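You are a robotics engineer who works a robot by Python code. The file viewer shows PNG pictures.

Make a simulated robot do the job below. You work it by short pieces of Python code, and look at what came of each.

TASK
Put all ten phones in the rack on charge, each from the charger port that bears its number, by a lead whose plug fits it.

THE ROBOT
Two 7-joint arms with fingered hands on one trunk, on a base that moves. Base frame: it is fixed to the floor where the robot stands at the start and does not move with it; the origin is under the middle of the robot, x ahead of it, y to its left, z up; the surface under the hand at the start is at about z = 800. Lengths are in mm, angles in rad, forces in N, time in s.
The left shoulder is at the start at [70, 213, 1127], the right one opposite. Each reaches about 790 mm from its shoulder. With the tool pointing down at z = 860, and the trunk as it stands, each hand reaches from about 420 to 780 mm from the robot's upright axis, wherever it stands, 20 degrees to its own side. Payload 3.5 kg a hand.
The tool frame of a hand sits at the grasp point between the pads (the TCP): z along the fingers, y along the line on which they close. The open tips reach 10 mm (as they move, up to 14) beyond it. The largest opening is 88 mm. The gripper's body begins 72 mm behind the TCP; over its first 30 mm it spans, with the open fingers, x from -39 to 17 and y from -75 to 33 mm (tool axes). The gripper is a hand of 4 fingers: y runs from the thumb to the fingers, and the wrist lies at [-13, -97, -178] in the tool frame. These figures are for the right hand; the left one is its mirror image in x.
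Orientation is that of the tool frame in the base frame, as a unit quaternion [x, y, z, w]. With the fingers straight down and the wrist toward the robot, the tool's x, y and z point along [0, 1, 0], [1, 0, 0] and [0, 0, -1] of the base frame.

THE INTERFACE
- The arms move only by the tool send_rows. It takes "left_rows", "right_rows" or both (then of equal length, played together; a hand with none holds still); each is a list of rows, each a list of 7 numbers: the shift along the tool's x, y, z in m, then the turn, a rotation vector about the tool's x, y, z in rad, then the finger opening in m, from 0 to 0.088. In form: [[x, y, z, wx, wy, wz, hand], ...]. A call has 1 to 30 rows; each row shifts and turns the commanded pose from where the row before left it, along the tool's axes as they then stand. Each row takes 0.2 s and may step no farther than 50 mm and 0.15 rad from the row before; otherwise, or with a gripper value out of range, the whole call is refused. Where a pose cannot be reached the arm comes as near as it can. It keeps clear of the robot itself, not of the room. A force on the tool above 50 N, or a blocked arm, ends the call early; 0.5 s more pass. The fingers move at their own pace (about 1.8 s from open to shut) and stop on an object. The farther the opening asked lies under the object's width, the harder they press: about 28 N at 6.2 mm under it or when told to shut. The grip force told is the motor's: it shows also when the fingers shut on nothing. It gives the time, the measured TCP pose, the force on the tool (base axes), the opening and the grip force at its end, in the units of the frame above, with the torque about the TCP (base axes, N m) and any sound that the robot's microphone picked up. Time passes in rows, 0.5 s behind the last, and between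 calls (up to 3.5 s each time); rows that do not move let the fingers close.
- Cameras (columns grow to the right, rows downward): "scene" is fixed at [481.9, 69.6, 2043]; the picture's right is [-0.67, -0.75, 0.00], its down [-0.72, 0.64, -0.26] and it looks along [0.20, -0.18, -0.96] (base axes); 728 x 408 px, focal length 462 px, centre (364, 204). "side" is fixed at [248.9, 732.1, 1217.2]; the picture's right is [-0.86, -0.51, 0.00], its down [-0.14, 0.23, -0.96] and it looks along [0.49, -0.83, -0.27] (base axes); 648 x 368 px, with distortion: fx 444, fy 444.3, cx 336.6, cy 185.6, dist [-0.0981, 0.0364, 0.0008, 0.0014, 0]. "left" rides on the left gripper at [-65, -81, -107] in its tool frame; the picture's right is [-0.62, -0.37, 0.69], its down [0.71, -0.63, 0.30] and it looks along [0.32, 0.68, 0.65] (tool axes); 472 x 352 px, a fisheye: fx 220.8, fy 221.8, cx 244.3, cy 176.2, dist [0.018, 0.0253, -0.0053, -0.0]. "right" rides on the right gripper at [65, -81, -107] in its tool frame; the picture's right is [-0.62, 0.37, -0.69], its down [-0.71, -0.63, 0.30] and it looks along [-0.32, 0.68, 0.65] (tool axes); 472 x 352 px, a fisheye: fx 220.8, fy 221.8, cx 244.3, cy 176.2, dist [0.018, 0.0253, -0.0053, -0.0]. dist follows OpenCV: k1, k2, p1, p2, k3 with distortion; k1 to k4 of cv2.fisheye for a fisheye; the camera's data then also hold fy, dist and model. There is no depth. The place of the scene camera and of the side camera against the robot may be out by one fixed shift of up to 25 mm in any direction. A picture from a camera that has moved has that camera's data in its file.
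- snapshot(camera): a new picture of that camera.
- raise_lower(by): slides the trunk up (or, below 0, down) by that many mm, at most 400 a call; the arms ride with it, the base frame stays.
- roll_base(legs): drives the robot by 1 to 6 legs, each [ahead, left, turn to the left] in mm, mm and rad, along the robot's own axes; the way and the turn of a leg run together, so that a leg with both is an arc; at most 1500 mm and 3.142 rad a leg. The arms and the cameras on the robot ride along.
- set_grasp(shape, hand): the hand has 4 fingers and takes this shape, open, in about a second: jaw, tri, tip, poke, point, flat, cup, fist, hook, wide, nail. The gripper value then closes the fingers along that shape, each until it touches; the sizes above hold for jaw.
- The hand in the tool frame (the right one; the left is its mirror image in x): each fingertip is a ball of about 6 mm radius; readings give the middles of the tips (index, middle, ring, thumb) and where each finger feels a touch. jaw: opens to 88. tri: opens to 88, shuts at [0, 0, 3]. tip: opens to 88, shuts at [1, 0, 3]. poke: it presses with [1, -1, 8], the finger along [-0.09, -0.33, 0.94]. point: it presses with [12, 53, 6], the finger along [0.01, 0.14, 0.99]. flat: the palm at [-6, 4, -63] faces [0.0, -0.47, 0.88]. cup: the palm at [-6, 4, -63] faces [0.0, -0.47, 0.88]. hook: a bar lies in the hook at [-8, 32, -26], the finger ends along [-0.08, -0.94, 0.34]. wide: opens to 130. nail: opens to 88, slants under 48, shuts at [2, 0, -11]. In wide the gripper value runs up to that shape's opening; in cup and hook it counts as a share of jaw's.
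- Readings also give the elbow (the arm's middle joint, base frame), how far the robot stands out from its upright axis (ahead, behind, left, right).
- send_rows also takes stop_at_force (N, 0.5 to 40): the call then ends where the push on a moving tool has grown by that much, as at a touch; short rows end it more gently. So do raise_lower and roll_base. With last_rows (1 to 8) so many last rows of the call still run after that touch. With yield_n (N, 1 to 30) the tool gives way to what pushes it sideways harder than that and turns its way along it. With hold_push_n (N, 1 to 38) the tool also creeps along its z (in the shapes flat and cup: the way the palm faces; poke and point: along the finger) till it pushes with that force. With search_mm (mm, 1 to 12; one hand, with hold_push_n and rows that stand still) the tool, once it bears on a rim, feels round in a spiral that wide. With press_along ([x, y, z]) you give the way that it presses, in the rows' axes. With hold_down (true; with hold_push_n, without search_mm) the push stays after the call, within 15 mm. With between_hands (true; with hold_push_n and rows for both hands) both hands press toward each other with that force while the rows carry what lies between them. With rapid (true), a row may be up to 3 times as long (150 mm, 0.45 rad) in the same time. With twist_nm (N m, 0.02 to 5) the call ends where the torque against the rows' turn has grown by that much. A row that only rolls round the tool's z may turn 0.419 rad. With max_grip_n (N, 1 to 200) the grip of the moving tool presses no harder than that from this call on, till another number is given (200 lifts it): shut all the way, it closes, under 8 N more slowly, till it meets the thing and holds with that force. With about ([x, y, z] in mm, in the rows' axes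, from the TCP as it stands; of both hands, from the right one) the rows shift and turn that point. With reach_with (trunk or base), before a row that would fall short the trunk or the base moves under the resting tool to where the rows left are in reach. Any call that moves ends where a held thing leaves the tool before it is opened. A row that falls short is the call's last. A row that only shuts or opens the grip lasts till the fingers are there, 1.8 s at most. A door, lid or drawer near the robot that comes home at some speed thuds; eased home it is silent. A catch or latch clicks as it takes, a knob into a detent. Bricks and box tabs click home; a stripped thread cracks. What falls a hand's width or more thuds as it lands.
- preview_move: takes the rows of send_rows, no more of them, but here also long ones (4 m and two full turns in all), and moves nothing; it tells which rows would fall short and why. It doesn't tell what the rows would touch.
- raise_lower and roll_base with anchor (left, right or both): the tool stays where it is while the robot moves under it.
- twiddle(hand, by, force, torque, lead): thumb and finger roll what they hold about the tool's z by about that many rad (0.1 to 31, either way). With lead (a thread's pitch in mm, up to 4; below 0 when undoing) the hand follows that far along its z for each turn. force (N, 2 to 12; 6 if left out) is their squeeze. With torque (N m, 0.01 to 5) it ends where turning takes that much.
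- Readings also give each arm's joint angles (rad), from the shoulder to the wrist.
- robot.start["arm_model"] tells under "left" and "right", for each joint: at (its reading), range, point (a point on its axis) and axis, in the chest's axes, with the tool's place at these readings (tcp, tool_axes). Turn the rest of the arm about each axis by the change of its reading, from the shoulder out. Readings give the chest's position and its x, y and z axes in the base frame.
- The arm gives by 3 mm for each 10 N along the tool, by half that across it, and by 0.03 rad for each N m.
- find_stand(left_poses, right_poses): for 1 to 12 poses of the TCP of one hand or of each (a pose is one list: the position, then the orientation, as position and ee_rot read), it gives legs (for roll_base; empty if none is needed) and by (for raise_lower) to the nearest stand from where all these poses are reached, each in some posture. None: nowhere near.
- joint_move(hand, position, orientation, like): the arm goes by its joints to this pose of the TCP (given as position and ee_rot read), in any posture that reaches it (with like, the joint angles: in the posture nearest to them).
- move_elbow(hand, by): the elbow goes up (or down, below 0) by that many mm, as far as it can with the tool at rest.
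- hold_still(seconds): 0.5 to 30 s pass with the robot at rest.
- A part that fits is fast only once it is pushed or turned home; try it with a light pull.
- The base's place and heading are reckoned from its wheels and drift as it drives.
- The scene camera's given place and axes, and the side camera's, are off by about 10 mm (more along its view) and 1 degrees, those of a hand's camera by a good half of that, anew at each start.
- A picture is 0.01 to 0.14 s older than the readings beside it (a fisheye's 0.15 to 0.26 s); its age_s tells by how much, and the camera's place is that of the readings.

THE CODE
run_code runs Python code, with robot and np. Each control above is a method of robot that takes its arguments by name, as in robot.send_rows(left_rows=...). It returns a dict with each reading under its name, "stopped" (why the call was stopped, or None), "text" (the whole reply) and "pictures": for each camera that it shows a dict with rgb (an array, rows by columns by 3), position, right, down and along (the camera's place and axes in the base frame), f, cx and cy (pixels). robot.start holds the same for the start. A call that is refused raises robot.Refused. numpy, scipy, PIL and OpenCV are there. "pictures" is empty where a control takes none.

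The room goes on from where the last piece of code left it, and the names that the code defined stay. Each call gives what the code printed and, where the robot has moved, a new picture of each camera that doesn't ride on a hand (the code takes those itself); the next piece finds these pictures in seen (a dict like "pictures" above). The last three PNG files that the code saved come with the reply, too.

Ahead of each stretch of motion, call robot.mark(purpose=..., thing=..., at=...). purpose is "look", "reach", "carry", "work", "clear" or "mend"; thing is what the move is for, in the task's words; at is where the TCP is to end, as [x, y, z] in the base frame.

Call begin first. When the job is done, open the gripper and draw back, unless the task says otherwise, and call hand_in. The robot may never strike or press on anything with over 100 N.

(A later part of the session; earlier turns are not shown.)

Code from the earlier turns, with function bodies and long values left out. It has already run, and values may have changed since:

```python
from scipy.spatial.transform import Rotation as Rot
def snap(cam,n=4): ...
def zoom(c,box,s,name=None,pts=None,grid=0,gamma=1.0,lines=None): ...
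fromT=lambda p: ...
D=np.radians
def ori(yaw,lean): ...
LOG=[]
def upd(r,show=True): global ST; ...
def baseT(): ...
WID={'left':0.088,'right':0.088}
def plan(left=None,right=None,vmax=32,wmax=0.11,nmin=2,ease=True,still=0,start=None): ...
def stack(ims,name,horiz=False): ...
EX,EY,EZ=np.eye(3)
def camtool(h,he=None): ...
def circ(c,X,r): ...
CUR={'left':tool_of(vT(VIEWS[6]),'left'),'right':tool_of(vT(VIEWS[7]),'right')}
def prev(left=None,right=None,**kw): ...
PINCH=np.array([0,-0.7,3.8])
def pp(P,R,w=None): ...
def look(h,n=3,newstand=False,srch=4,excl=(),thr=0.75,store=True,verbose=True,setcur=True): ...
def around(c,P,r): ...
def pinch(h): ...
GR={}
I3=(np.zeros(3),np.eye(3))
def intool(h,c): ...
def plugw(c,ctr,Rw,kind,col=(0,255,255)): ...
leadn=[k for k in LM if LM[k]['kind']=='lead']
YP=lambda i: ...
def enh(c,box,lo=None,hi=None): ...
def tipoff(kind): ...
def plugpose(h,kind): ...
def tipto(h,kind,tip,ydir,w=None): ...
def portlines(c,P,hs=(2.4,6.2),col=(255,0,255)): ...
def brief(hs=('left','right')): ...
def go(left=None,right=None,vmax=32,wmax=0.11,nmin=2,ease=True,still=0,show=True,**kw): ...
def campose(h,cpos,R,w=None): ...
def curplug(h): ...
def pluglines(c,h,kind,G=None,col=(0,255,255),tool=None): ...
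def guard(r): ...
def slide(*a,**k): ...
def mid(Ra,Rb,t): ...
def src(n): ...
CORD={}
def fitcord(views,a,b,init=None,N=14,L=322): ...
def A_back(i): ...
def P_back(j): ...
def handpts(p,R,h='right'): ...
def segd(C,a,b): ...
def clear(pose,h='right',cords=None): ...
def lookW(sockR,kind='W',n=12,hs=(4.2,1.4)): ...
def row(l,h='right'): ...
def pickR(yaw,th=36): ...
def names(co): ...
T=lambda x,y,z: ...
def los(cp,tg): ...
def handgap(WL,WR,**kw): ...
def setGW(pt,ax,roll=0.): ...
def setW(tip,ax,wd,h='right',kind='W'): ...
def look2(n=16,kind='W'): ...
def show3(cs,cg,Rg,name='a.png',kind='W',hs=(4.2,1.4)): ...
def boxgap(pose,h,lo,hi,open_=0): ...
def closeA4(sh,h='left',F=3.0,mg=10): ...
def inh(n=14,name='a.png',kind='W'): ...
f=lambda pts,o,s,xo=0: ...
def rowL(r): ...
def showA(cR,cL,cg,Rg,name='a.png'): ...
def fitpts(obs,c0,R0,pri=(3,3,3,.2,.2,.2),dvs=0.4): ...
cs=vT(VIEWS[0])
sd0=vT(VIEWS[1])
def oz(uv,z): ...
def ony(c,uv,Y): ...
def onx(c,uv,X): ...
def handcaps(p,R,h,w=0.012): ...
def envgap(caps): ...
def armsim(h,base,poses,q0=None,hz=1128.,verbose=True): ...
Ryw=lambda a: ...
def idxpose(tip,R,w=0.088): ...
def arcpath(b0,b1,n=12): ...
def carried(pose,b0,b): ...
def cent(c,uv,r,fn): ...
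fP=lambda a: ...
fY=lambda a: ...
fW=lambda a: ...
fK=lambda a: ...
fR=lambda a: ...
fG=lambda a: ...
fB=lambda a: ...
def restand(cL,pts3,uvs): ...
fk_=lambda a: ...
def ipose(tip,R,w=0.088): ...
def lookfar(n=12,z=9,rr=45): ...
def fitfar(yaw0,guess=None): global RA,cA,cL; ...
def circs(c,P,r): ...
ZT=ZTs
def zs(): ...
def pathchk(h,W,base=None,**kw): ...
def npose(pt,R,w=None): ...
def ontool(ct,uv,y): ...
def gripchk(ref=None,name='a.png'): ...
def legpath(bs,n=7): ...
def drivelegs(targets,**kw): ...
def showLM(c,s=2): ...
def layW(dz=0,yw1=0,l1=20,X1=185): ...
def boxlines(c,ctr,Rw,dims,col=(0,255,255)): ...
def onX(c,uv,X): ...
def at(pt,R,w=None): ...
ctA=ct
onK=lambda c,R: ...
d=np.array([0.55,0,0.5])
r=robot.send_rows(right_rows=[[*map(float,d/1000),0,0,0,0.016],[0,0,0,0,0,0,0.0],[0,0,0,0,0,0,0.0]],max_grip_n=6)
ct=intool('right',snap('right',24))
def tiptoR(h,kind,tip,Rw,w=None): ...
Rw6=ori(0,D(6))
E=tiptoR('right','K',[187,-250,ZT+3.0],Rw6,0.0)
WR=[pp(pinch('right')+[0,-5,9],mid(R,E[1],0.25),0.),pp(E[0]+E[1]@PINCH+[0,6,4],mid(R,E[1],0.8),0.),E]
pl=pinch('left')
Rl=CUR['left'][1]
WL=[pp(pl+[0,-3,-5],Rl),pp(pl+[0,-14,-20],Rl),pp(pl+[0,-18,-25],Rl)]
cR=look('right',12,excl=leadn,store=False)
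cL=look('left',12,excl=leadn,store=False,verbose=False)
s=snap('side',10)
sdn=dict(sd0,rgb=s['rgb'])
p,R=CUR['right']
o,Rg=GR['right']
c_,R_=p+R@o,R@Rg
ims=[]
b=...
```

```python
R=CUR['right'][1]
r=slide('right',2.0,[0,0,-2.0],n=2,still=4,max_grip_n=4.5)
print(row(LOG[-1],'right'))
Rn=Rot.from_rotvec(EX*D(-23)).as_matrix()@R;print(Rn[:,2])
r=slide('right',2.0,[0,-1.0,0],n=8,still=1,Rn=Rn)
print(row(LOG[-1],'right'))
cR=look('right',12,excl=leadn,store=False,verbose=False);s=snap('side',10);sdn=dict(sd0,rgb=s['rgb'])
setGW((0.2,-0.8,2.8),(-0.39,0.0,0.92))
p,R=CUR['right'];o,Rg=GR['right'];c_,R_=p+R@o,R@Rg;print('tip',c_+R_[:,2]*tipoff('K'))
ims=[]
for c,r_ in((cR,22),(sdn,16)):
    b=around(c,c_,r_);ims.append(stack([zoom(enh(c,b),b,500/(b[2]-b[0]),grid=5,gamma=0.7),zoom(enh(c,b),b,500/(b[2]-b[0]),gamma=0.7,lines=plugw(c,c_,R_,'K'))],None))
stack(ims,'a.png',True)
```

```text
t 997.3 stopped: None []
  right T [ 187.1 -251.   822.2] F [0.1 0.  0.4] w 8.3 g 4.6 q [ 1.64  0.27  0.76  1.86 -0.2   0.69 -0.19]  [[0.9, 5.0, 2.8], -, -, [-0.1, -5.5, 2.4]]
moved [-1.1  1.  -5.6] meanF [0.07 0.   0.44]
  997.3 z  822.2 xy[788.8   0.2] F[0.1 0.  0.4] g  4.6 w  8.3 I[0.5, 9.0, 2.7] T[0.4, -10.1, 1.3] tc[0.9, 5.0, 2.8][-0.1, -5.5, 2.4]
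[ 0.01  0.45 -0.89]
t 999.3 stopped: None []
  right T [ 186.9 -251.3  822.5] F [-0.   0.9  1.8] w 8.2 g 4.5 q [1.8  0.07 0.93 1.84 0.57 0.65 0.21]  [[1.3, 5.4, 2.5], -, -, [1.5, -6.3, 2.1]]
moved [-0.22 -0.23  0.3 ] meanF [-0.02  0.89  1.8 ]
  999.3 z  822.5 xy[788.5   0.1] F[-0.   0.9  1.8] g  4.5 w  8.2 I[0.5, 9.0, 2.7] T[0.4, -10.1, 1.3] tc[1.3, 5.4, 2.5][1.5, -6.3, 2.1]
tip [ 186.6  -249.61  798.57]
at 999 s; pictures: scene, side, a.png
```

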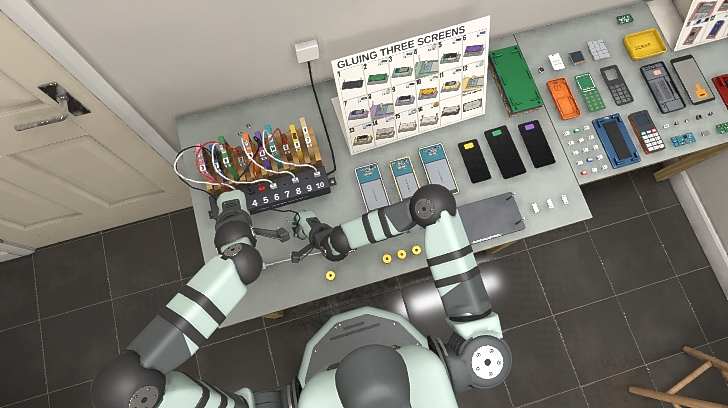

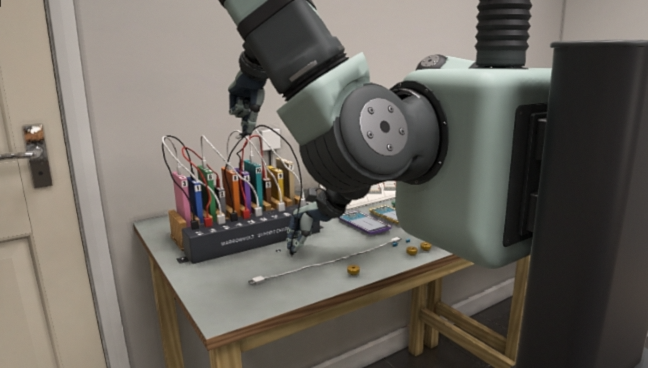

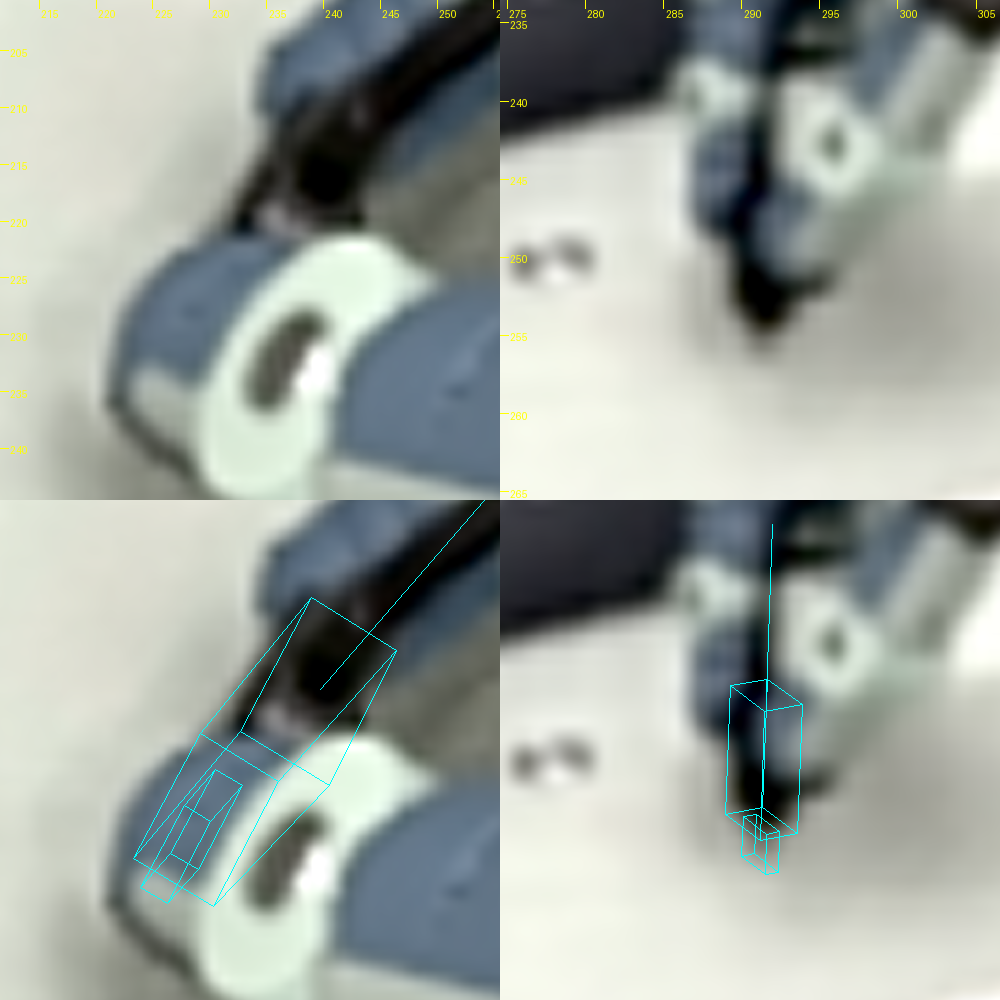

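```python
setGW((1.0,-0.8,1.0),(-0.39,0.0,0.92))
cL=look('left',12,excl=leadn,store=False,verbose=False);sc=snap('scene',8);csn=dict(cs,rgb=sc['rgb'])
b1=(235,40,425,170);b2=(235,110,315,215);b3=(250,115,325,190)
stack([zoom(enh(cL,b1),b1,4.5,grid=10),zoom(enh(sdn,b2),b2,6,grid=10),zoom(enh(csn,b3),b3,7,grid=10)],'a.png',True)
zoom(cR,(0,0,472,352),3,grid=20,name='b.png')
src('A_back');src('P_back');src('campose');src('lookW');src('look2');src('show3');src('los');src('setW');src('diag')
```

```text
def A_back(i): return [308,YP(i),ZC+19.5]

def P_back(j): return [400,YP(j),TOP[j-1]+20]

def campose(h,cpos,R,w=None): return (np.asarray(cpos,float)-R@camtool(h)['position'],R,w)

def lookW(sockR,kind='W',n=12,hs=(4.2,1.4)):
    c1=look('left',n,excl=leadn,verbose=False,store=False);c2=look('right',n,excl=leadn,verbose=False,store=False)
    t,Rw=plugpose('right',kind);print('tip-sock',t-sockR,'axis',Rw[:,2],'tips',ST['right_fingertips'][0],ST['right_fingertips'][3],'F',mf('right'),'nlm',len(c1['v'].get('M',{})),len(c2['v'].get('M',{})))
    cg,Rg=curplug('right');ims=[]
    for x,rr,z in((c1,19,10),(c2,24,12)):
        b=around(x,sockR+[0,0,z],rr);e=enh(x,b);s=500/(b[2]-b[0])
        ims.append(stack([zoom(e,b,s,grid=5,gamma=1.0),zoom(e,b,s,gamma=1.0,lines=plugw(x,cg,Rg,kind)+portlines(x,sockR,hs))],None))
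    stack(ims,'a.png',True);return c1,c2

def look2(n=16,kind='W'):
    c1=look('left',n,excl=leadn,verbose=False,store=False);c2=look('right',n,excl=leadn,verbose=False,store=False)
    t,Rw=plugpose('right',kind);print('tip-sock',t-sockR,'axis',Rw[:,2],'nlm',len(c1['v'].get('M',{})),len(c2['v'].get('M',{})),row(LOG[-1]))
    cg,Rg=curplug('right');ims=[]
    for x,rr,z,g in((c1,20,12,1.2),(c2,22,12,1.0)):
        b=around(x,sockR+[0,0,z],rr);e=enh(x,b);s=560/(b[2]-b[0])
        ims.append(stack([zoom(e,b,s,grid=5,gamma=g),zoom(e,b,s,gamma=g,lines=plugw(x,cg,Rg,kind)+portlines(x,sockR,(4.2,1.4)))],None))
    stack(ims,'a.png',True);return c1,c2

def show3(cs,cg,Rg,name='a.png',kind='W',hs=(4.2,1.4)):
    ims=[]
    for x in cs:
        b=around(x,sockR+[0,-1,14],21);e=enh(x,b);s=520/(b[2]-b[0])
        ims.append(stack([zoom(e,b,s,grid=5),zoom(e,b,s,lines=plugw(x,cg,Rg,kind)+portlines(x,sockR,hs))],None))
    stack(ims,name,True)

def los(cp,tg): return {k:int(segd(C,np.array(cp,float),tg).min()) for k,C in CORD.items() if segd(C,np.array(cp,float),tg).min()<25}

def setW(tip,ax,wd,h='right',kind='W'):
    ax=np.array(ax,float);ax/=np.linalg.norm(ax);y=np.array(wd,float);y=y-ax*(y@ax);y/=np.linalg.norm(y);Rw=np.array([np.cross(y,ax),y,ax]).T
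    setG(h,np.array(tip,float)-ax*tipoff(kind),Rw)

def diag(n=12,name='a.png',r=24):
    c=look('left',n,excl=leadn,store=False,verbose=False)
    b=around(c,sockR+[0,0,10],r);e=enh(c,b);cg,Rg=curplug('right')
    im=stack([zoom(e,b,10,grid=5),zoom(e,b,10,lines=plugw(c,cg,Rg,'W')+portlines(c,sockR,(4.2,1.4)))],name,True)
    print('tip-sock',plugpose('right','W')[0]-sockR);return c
at 999 s; pictures: a.png, b.png
```

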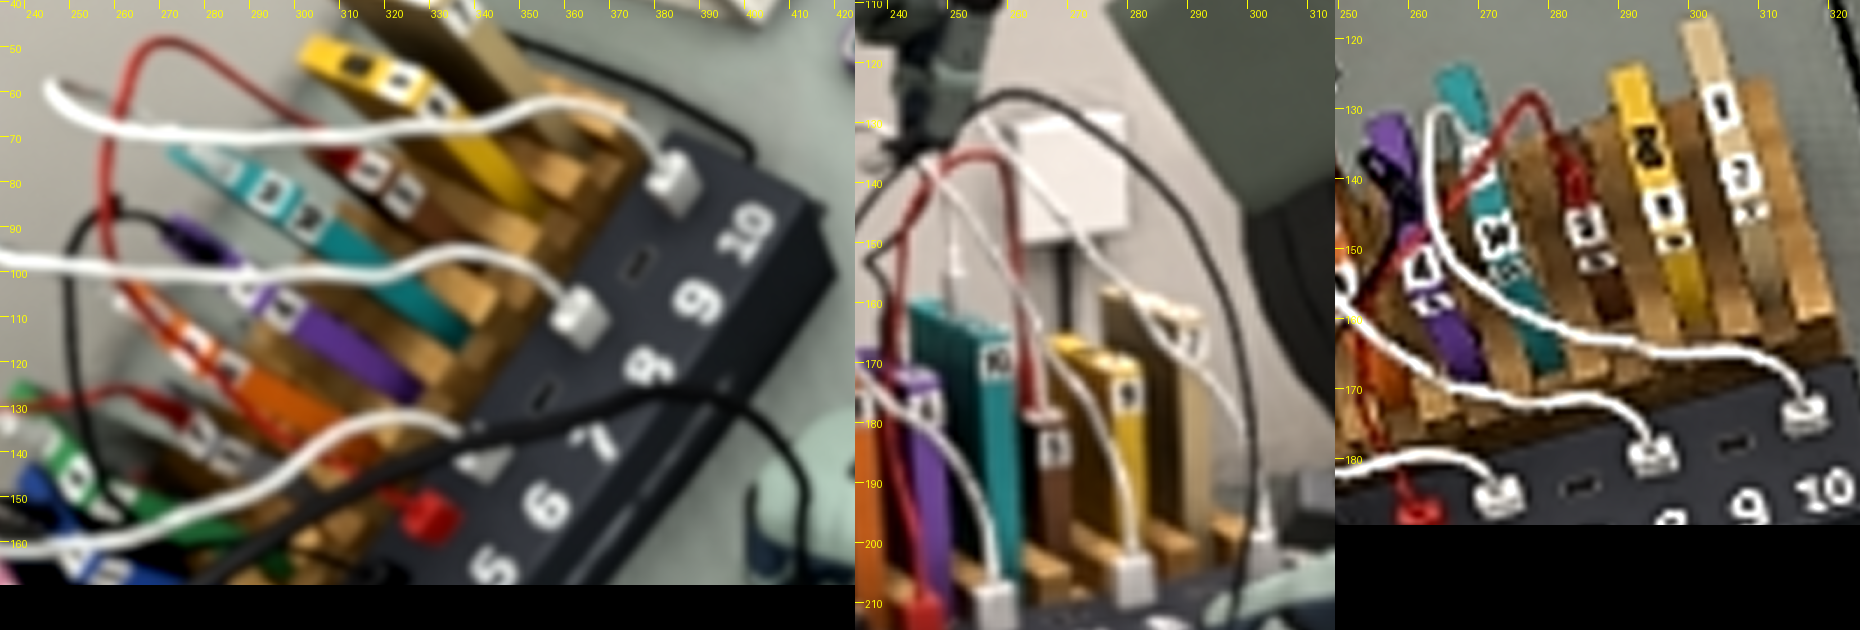

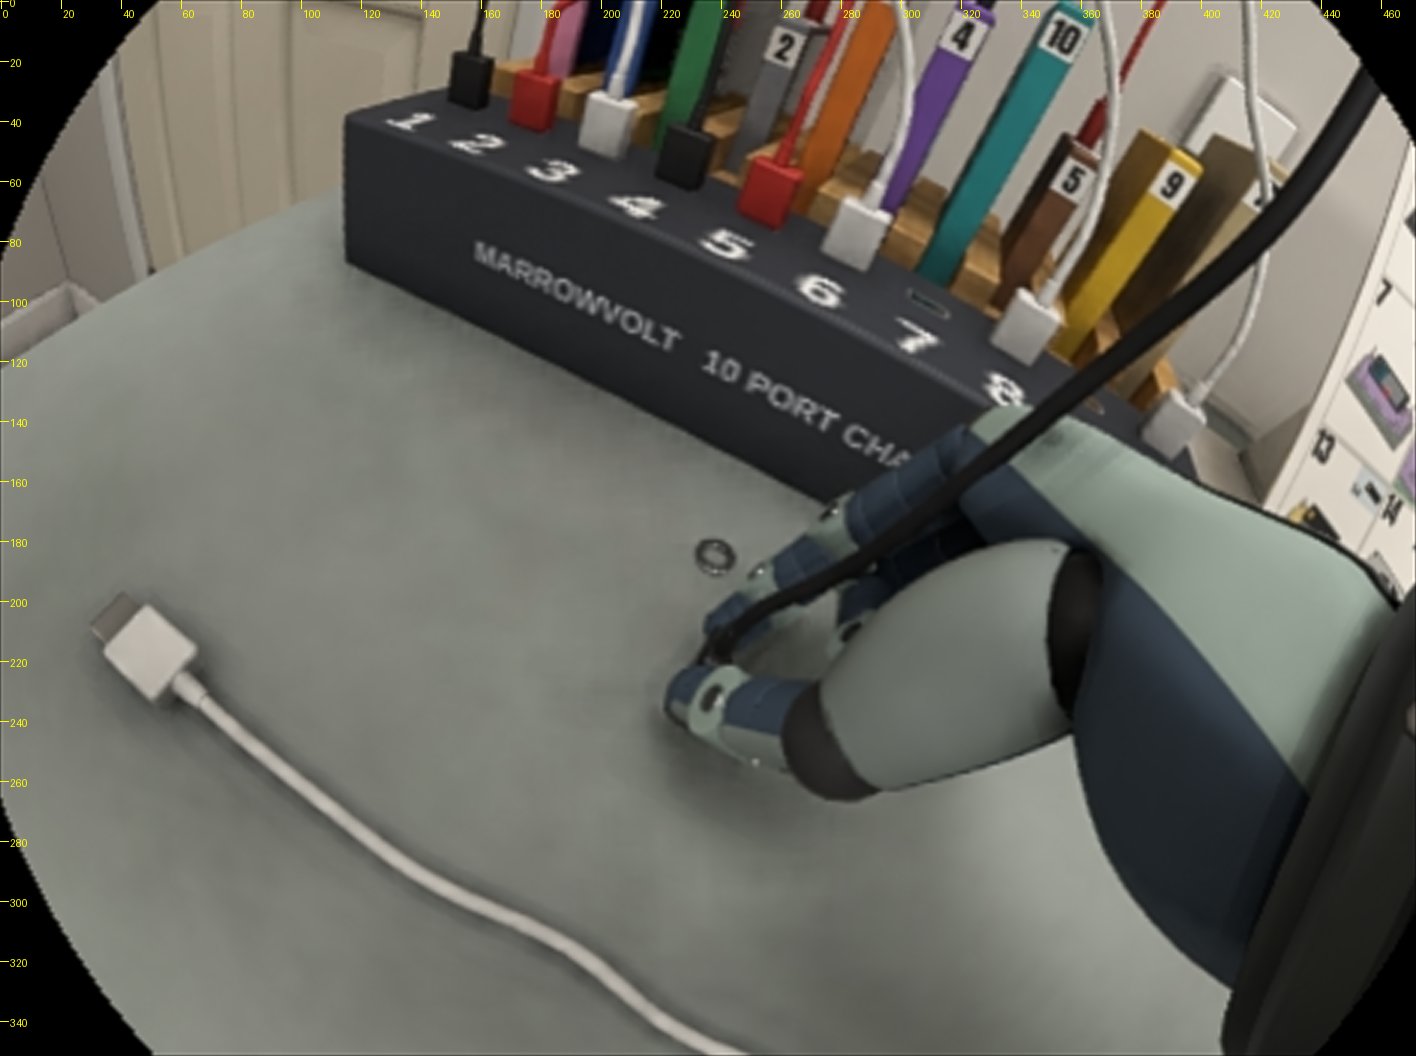

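```python
V10=[(cL,[(381,76),(374,67),(366,63),(357,62.5),(348,65),(340,67.5),(320,68.5),(300,70),(280,70),(262,68.5),(252,65),(246,60)],1.0),
(sdn,[(302.5,196),(301,185),(298,178),(292,172),(284,163),(276,153),(268,143),(260,134),(253.5,127),(250.5,135),(251,150)],1.0),
(csn,[(316.5,171),(314,168),(309,165.5),(300,165),(290,164),(280,161),(272,157),(266,152),(263.5,145),(263,136),(264.5,130.5),(267,131),(269,135)],1.0),
(cR,[(402,131),(412,115),(419,95),(421,75),(419,50),(416,25),(415,2)],1.5)]
CORD[10]=fitcord(V10,A_back(10),P_back(7),L=332);print(CORD[10][::8].round().tolist())
print('5:',CORD[5][::8].round().tolist());print('8:',CORD[8][::8].round().tolist())
sockR=np.array([400,YP(9),943.3])
TK=lambda x,y,z:tipto('right','K',[x,y,z],EX)
for z in(6,0,-6): print(z,clear(TK(*(sockR+[0,0,z]))))
F1=campose('left',[184,sockR[1],1046],ori(D(45),D(-38)));F2=campose('left',[220,sockR[1]-128,1040],ori(D(48),D(-38)))
for F_ in(F1,F2):
    cp=F_[0]+F_[1]@camtool('left')['position'];print((F_[0]+F_[1]@PINCH).round(),clear(F_,'left'),'los',los(cp,sockR),los(cp,sockR+[0,0,8]))
print(baseT(),pinch('left'),pinch('right'))
```

```text
cost 9.7 len 332.0
[[308.0, -350.0, 881.0], [309.0, -350.0, 904.0], [311.0, -344.0, 925.0], [313.0, -332.0, 944.0], [312.0, -316.0, 960.0], [311.0, -301.0, 977.0], [311.0, -288.0, 995.0], [311.0, -276.0, 1014.0], [315.0, -263.0, 1032.0], [324.0, -252.0, 1049.0], [342.0, -248.0, 1060.0], [363.0, -251.0, 1059.0], [381.0, -255.0, 1047.0], [393.0, -258.0, 1029.0], [399.0, -260.0, 1007.0]]
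5: [[308.0, -200.0, 881.0], [307.0, -200.0, 904.0], [311.0, -200.0, 926.0], [314.0, -200.0, 948.0], [318.0, -203.0, 970.0], [323.0, -206.0, 991.0], [328.0, -209.0, 1013.0], [333.0, -218.0, 1032.0], [343.0, -235.0, 1042.0], [355.0, -253.0, 1043.0], [371.0, -267.0, 1038.0], [385.0, -278.0, 1025.0], [393.0, -284.0, 1005.0], [398.0, -286.0, 984.0], [401.0, -290.0, 962.0]]
8: [[308.0, -290.0, 881.0], [310.0, -288.0, 903.0], [311.0, -286.0, 925.0], [310.0, -277.0, 946.0], [306.0, -264.0, 964.0], [303.0, -252.0, 983.0], [304.0, -242.0, 1003.0], [306.0, -231.0, 1023.0], [313.0, -221.0, 1042.0], [326.0, -211.0, 1056.0], [346.0, -204.0, 1060.0], [366.0, -202.0, 1053.0], [382.0, -200.0, 1038.0], [393.0, -199.0, 1018.0], [399.0, -199.0, 997.0]]
6 {}
0 {}
-6 {}
[ 255. -273.  919.] {} los {10: 19} {10: 22}
[ 289. -397.  913.] {} los {} {}
[-293.96 -342.12    0.  ] [ 189.93 -165.88 1080.34] [ 186.58 -250.87  818.13]
at 999 s; pictures: none, as the robot has not moved
```

```python
def chk(WL,WR,**kw):
    st={h:(*CUR[h],WID[h]) for h in CUR};rows,trj=plan(WL,WR,start=st,**kw);n=len(next(iter(trj.values()))[0])
    for i in range(n):
        Ps={h:((trj[h][0][i],trj[h][1][i].as_matrix()) if h in trj else CUR[h]) for h in CUR}
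        Hl=handpts(*Ps['left'],'left');Hr=handpts(*Ps['right'],'right');g=int(min((segd(np.linspace(a,b,6),a2,b2)-r1-r2).min() for a,b,r1 in Hl for a2,b2,r2 in Hr))
        pl,pr=[Ps[h][0]+Ps[h][1]@PINCH for h in('left','right')]
        print(i,'L',pl.round(),'R',pr.round(),'d',int(np.linalg.norm(pl-pr)),'gap',g,clear(Ps['left'],'left'),clear(Ps['right'],'right'))
Rl0=CUR['left'][1];RF=F1[1];Y=sockR[1]
WR=[TK(188,-256,822),TK(205,-310,905),TK(265,-358,990),TK(352,-345,1003),TK(394,-324,985),TK(400,Y,955)]
F1u=campose('left',[178,Y,1100],RF)
WL=[pp(pinch('left')+[0,0,0],Rl0),pp([190,-172,1080],mid(Rl0,RF,0.15)),pp([200,-190,1065],mid(Rl0,RF,0.42)),pp([222,-228,1030],mid(Rl0,RF,0.75)),F1u,campose('left',[180,Y,1075],RF)]
chk(WL,WR);prev(left=WL,right=WR)
```

```text
0 L [ 190. -166. 1080.] R [ 187. -251.  818.] d 275 gap 142 {} {}
1 L [ 190. -166. 1080.] R [ 187. -253.  831.] d 264 gap 131 {} {}
2 L [ 190. -166. 1080.] R [ 190. -262.  854.] d 245 gap 116 {} {}
3 L [ 190. -168. 1080.] R [ 194. -279.  881.] d 228 gap 106 {} {}
4 L [ 190. -170. 1080.] R [ 200. -298.  906.] d 216 gap 104 {} {}
5 L [ 190. -173. 1080.] R [ 208. -315.  931.] d 206 gap 87 {} {}
6 L [ 192. -177. 1077.] R [ 222. -333.  960.] d 197 gap 70 {} {}
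7 L [ 195. -182. 1072.] R [ 239. -348.  987.] d 192 gap 62 {} {}
8 L [ 199. -188. 1067.] R [ 259. -357. 1005.] d 189 gap 61 {} {}
9 L [ 203. -196. 1060.] R [ 282. -357. 1012.] d 185 gap 62 {} {}
10 L [ 209. -206. 1051.] R [ 310. -353. 1017.] d 181 gap 66 {} {}
11 L [ 217. -219. 1039.] R [ 337. -348. 1020.] d 177 gap 74 {} {}
12 L [ 225. -234. 1025.] R [ 359. -343. 1020.] d 172 gap 79 {} {}
13 L [ 238. -256. 1003.] R [ 378. -334. 1015.] d 160 gap 82 {} {}
14 L [ 248. -272.  979.] R [ 392. -325. 1005.] d 155 gap 89 {} {}
15 L [ 251. -273.  959.] R [ 398. -321.  988.] d 157 gap 93 {} {}
16 L [ 251. -273.  948.] R [ 400. -320.  973.] d 157 gap 93 {} {}
16 ['every row is in reach']
at 999 s; pictures: scene, side
```

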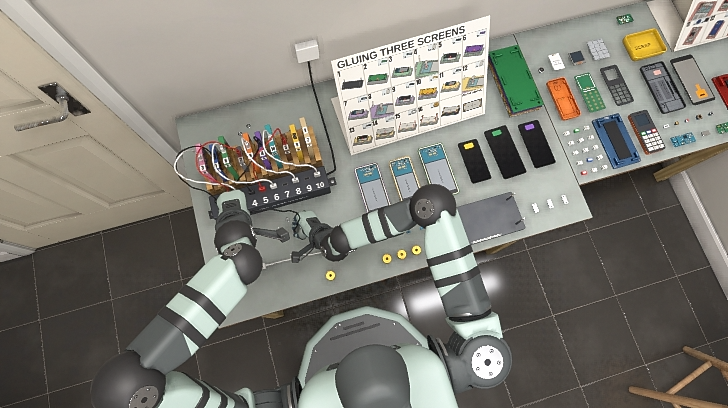

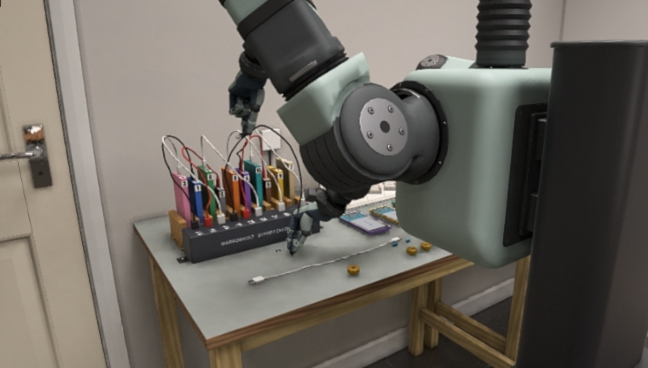

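```python
WR=[TK(188,-256,822),TK(205,-310,905),TK(265,-358,990),TK(352,-345,1003),TK(394,-324,983),TK(400,Y,950)]
WL=WL[:-1]+[F1]
robot.mark(purpose='carry',thing='small plug of the black lead to phone 9',at=fromT(WR[-1][0]).tolist())
guard(go(left=WL,right=WR))
c1,c2=lookW(sockR,'K',hs=(3.6,1.1))
stack([zoom(c1,(0,0,472,352),2,grid=50),zoom(c2,(0,0,472,352),2,grid=50)],'b.png',True)
```

```text
t 1003.3 stopped: None []
  left T [ 255.3 -272.5  924.1] F [ 0.7 -0.2 -0.3] w 7.9 g 6.4 q [2.17 0.1  0.79 2.01 1.   0.57 1.29]  [[-0.8, 6.7, 3.5], -, -, [0.0, -8.8, 2.9]]
  right T [ 402.6 -318.5  971.1] F [0.3 0.5 0.2] w 6.9 g 5.5 q [ 1.93  0.03  0.91  0.94  0.56 -0.23 -0.22]  [[1.1, 5.2, 3.3], -, -, [0.5, -5.7, 3.5]]
tip-sock [1.03 1.96 5.77] axis [ 0. -0. -1.] tips [0.5, 9.0, 2.7] [-0.7, -10.5, 3.5] F [0.3 0.5 0.2] nlm 13 5
at 1003 s; pictures: scene, side, a.png, b.png
```

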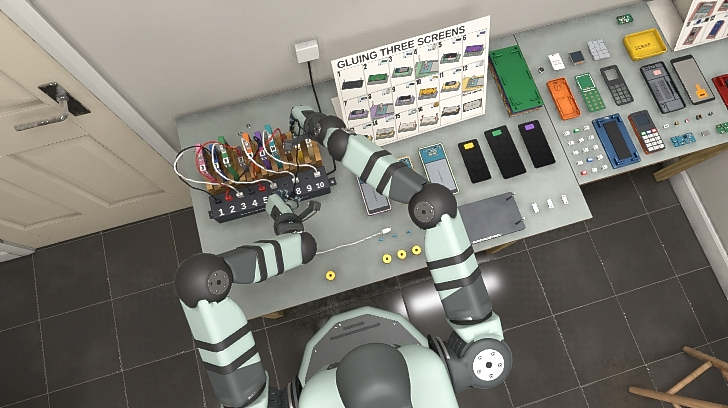

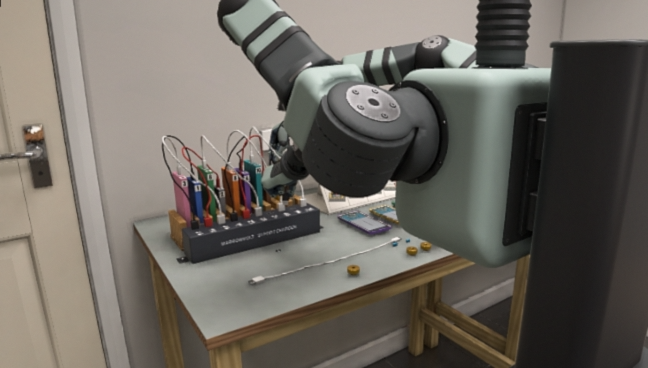

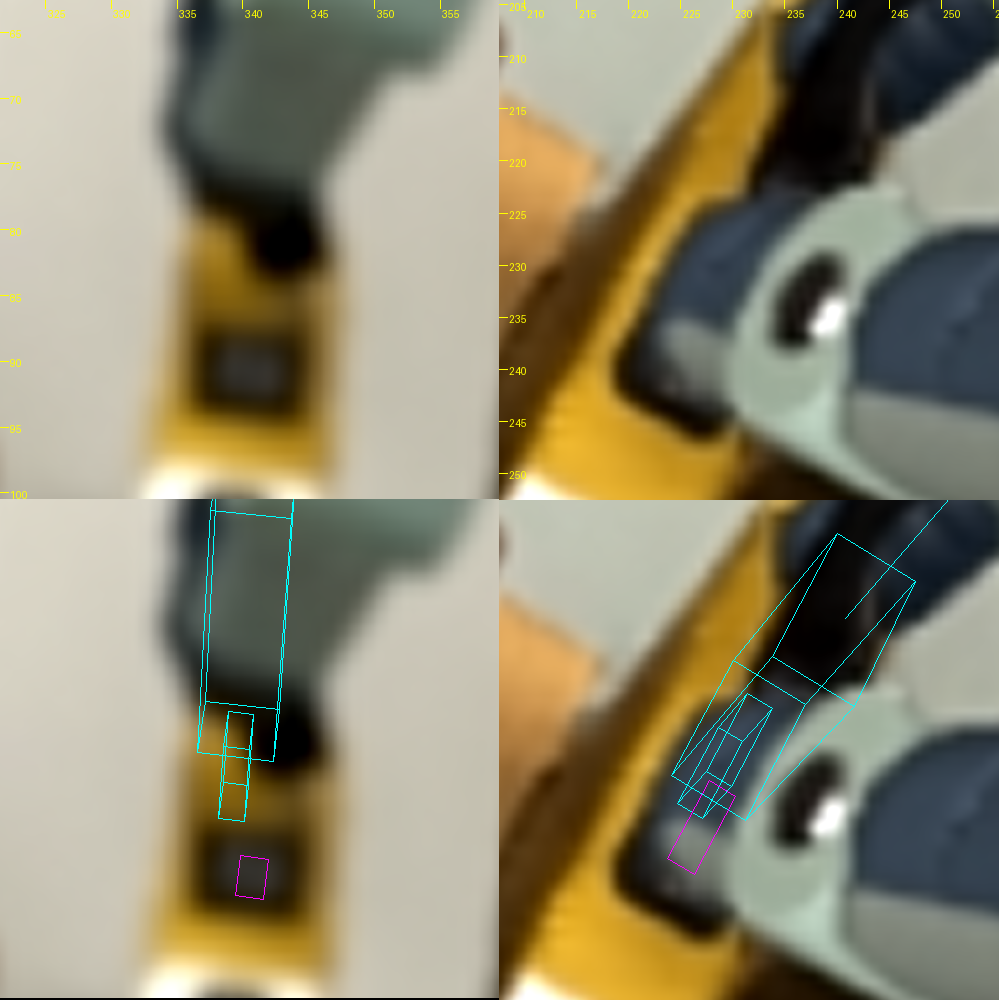

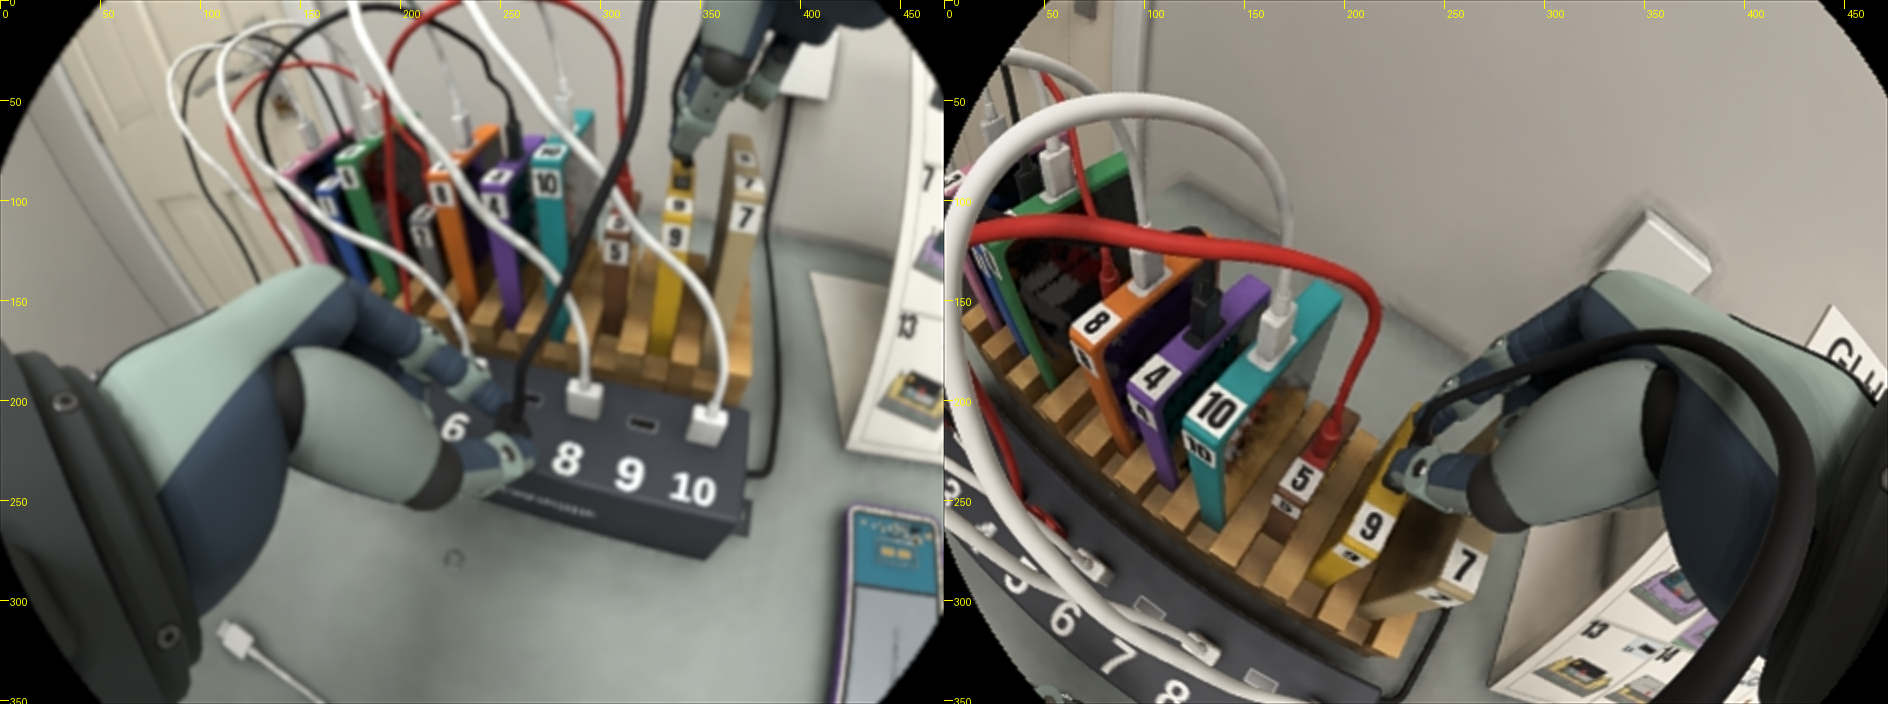

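```python
c1=look('left',30,excl=leadn,verbose=False,store=False);c2=look('right',20,excl=leadn,verbose=False,store=False)
ct=intool('right',c2['v']['c'])
setGW((0.6,-0.8,1.6),(-0.63,0.0,0.78));cg,Rg=curplug('right');print(plugpose('right','K')[0]-sockR,Rg[:,2])
b=(326,62,356,100);e=enh(c1,b);b2=(218,190,256,236)
def chan(c,k): o=dict(c);a=np.asarray(c['rgb'],np.float32);o['rgb']=np.repeat(a[...,k:k+1],3,2);return o
stack([zoom(e,b,16,grid=5),zoom(enh(chan(c1,2),b,lo=0,hi=110),b,16,grid=5),zoom(e,b,16,lines=plugw(c1,cg,Rg,'K')+portlines(c1,sockR,(3.6,1.1)))],'a.png',True)
stack([zoom(enh(ct,b2,lo=0,hi=60),b2,14,grid=5),zoom(enh(ct,b2,lo=0,hi=60),b2,14,lines=pluglines(ct,'right','K',tool=I3))],'b.png',True)
```

```text
[ 1.14 -3.66  5.64] [ 0.   -0.28 -0.96]
at 1003 s; pictures: a.png, b.png
```

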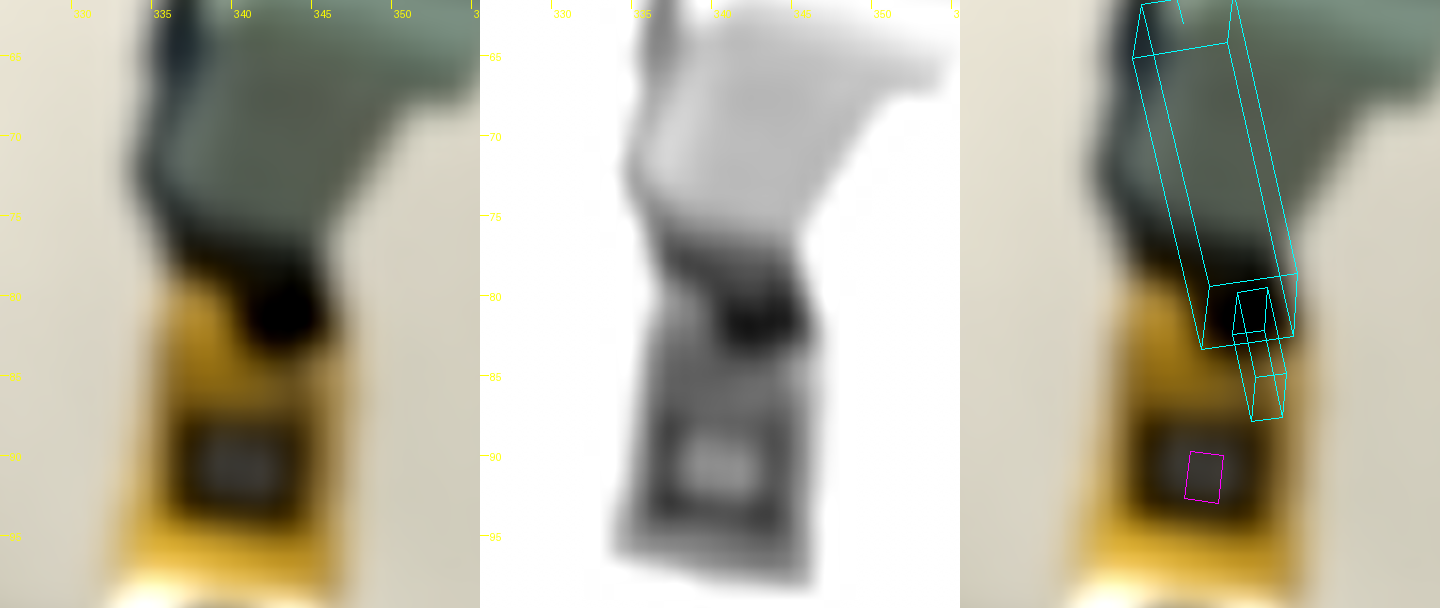

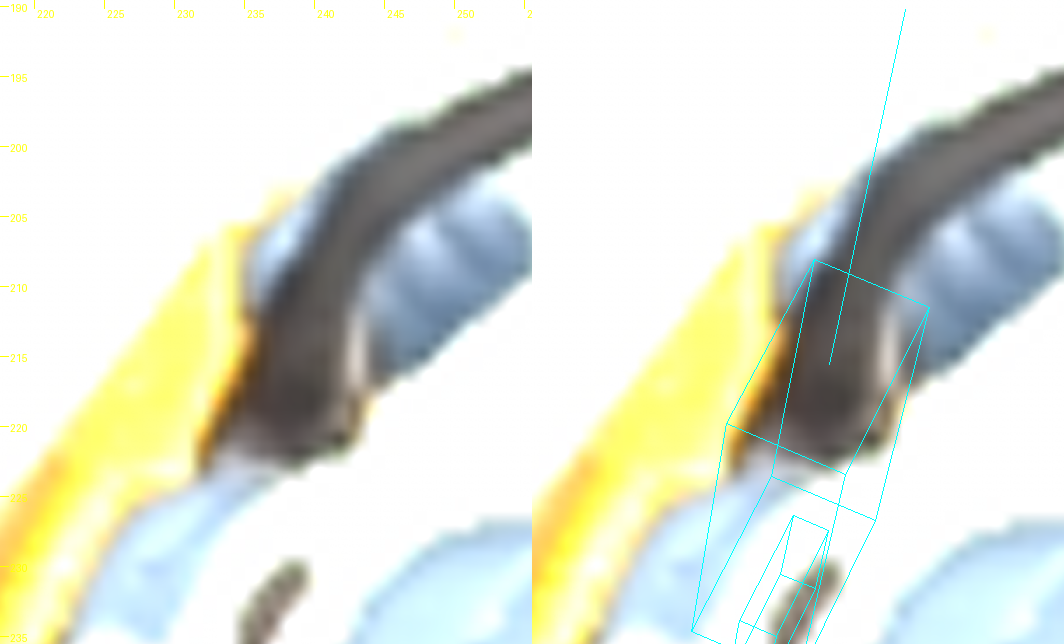

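```python
setGW((-0.1,-0.8,2.4),(-0.63,0.0,0.78))
def beigegap(pose):
    lo=np.array([362,YP(10)-5.6,800]);hi=np.array([438,YP(10)+5.6,961.4]);out=[]
    for a,b,r in handcaps(pose[0],pose[1],'right',0.008):
        P=np.linspace(a,b,12);out.append(np.linalg.norm(np.maximum(np.maximum(lo-P,P-hi),0),axis=1).min()-r)
    return round(min(out),1),int(np.argmin(out))
for lean in(39,35,31,27,23):
    print(lean,[(dz,beigegap(pp([400,YP(9),943.3+19.5+dz],ori(0,D(lean))))) for dz in(2,0,-3,-6)])
p,R=CUR['right'];caps=handcaps(p,R,'right',0.008)
L=[(circ(c1,caps[i][1],caps[i][2]),(255,255,0)) for i in(6,7,9,10)]+[(circ(c1,caps[i][0],caps[i][2]),(255,0,255)) for i in(7,10)]
L+=boxlines(c1,np.array([400,YP(10),931.4]),np.eye(3),(76,11,60),(0,255,0))+boxlines(c1,np.array([400,YP(9),923.3]),np.eye(3),(76,11,40),(0,255,0))
b=(320,10,410,120);stack([zoom(enh(c1,b),b,8,grid=10),zoom(enh(c1,b),b,8,lines=L)],'a.png',True)
```

```text
39 [(2, (np.float64(8.1), 10)), (0, (np.float64(6.1), 10)), (-3, (np.float64(3.2), 10)), (-6, (np.float64(0.3), 10))]
35 [(2, (np.float64(10.6), 10)), (0, (np.float64(8.6), 10)), (-3, (np.float64(5.6), 10)), (-6, (np.float64(2.6), 10))]
31 [(2, (np.float64(13.1), 10)), (0, (np.float64(11.1), 10)), (-3, (np.float64(8.1), 10)), (-6, (np.float64(5.1), 10))]
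27 [(2, (np.float64(14.5), 1)), (0, (np.float64(13.1), 1)), (-3, (np.float64(10.5), 10)), (-6, (np.float64(7.5), 10))]
23 [(2, (np.float64(15.5), 1)), (0, (np.float64(14.1), 1)), (-3, (np.float64(12.3), 1)), (-6, (np.float64(9.9), 10))]
at 1003 s; pictures: a.png
```

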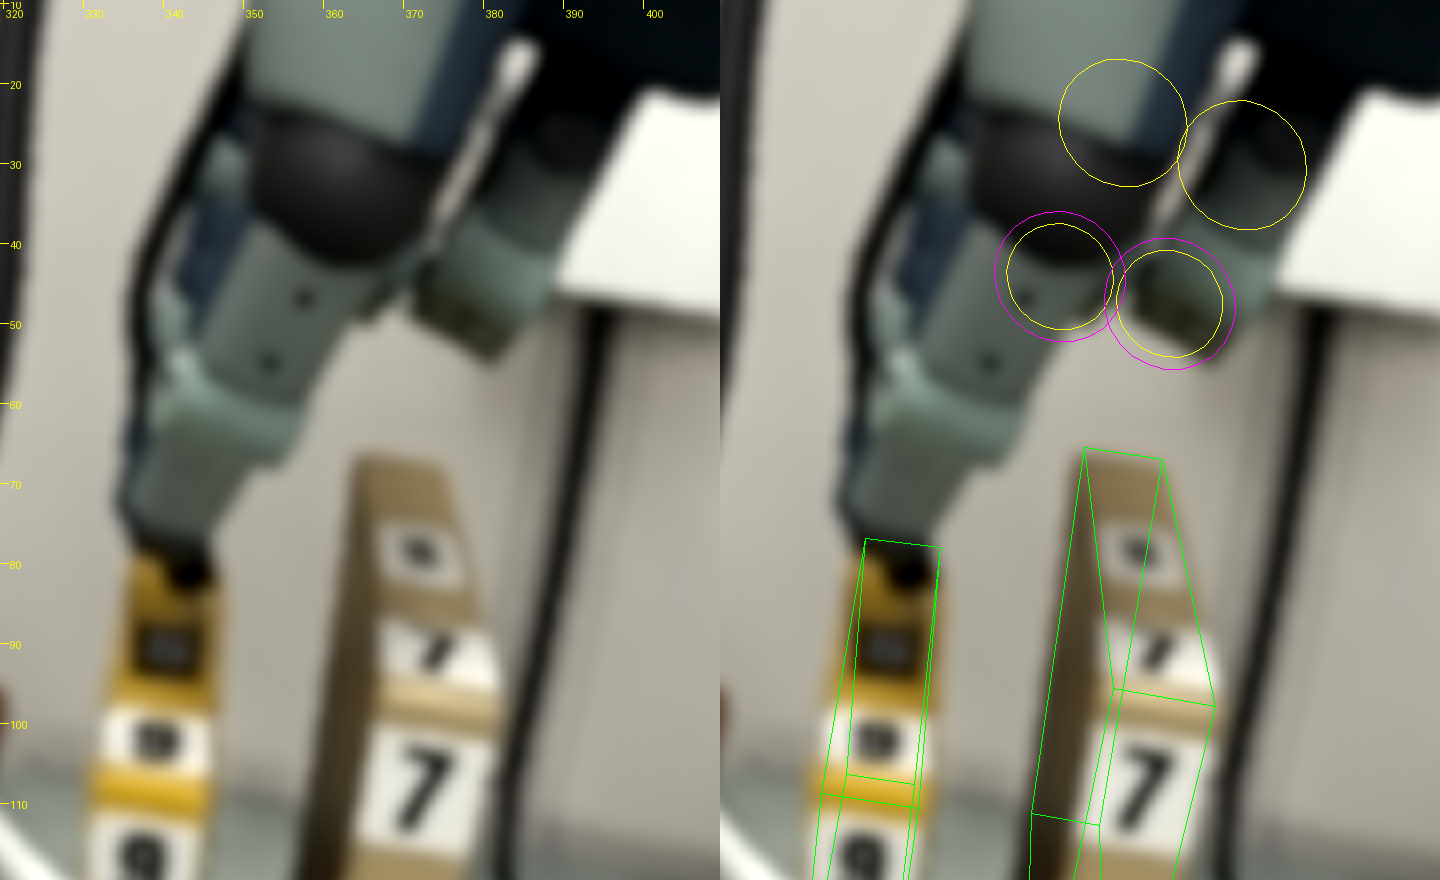

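```python
E=TK(400,Y,943.3+4.2);print(E[1][:,2],clear(E),beigegap(E))
chk(None,[E])
robot.mark(purpose='work',thing='small plug of the black lead into phone 9',at=fromT(E[0]).tolist())
guard(go(right=[E],nmin=5))
def seeK(n=24,hs=(3.6,1.1)):
    global c1,c2,ct
    c1=look('left',n,excl=leadn,verbose=False,store=False);c2=look('right',14,excl=leadn,verbose=False,store=False);ct=intool('right',c2['v']['c'])
    cg,Rg=curplug('right');print('tip-sock',plugpose('right','K')[0]-sockR,Rg[:,2],'nlm',len(c1['v'].get('M',{})),len(c2['v'].get('M',{})),row(LOG[-1],'right'))
    b=around(c1,sockR+[0,0,10],16);e=enh(c1,b);b2=(216,196,256,250);s=15
    stack([zoom(e,b,s,grid=5),zoom(enh(chan(c1,2),b,lo=0,hi=110),b,s,grid=5),zoom(e,b,s,lines=plugw(c1,cg,Rg,'K')+portlines(c1,sockR,hs))],'a.png',True)
    stack([zoom(enh(c2,b2,lo=0,hi=90),b2,12,grid=5),zoom(enh(c2,b2,lo=0,hi=90),b2,12,lines=plugw(c2,cg,Rg,'K')+portlines(c2,sockR,hs))],'b.png',True)
seeK()
```

```text
[ 0.    0.63 -0.78] {} (np.float64(10.2), 10)
0 L [ 255. -276.  919.] R [ 401. -318.  966.] d 158 gap 98 {} {}
1 L [ 255. -276.  919.] R [ 401. -318.  967.] d 158 gap 98 {} {}
2 L [ 255. -276.  919.] R [ 401. -318.  967.] d 158 gap 97 {} {}
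3 L [ 255. -276.  919.] R [ 400. -318.  967.] d 158 gap 97 {} {}
4 L [ 255. -276.  919.] R [ 400. -319.  967.] d 158 gap 98 {} {}
5 L [ 255. -276.  919.] R [ 400. -319.  967.] d 158 gap 98 {} {}
t 1004.8 stopped: None []
  right T [ 399.6 -320.8  971.8] F [-1.  -0.1 -0.4] w 9.0 g 4.1 q [ 1.85  0.23  1.02  1.09  0.35 -0.16 -0.18]  [[1.0, 5.5, 3.1], -, -, [1.8, -6.2, 2.2]]
tip-sock [-0.49 -0.16  3.34] [ 0. -0. -1.] nlm 13 7  1004.8 z  971.8 xy[ 944.1 -160.7] F[-1.  -0.1 -0.4] g  4.1 w  9.0 I[0.5, 9.0, 2.7] T[-0.1, -10.0, 2.4] tc[1.0, 5.5, 3.1][1.8, -6.2, 2.2]
at 1005 s; pictures: scene, side, a.png, b.png
```

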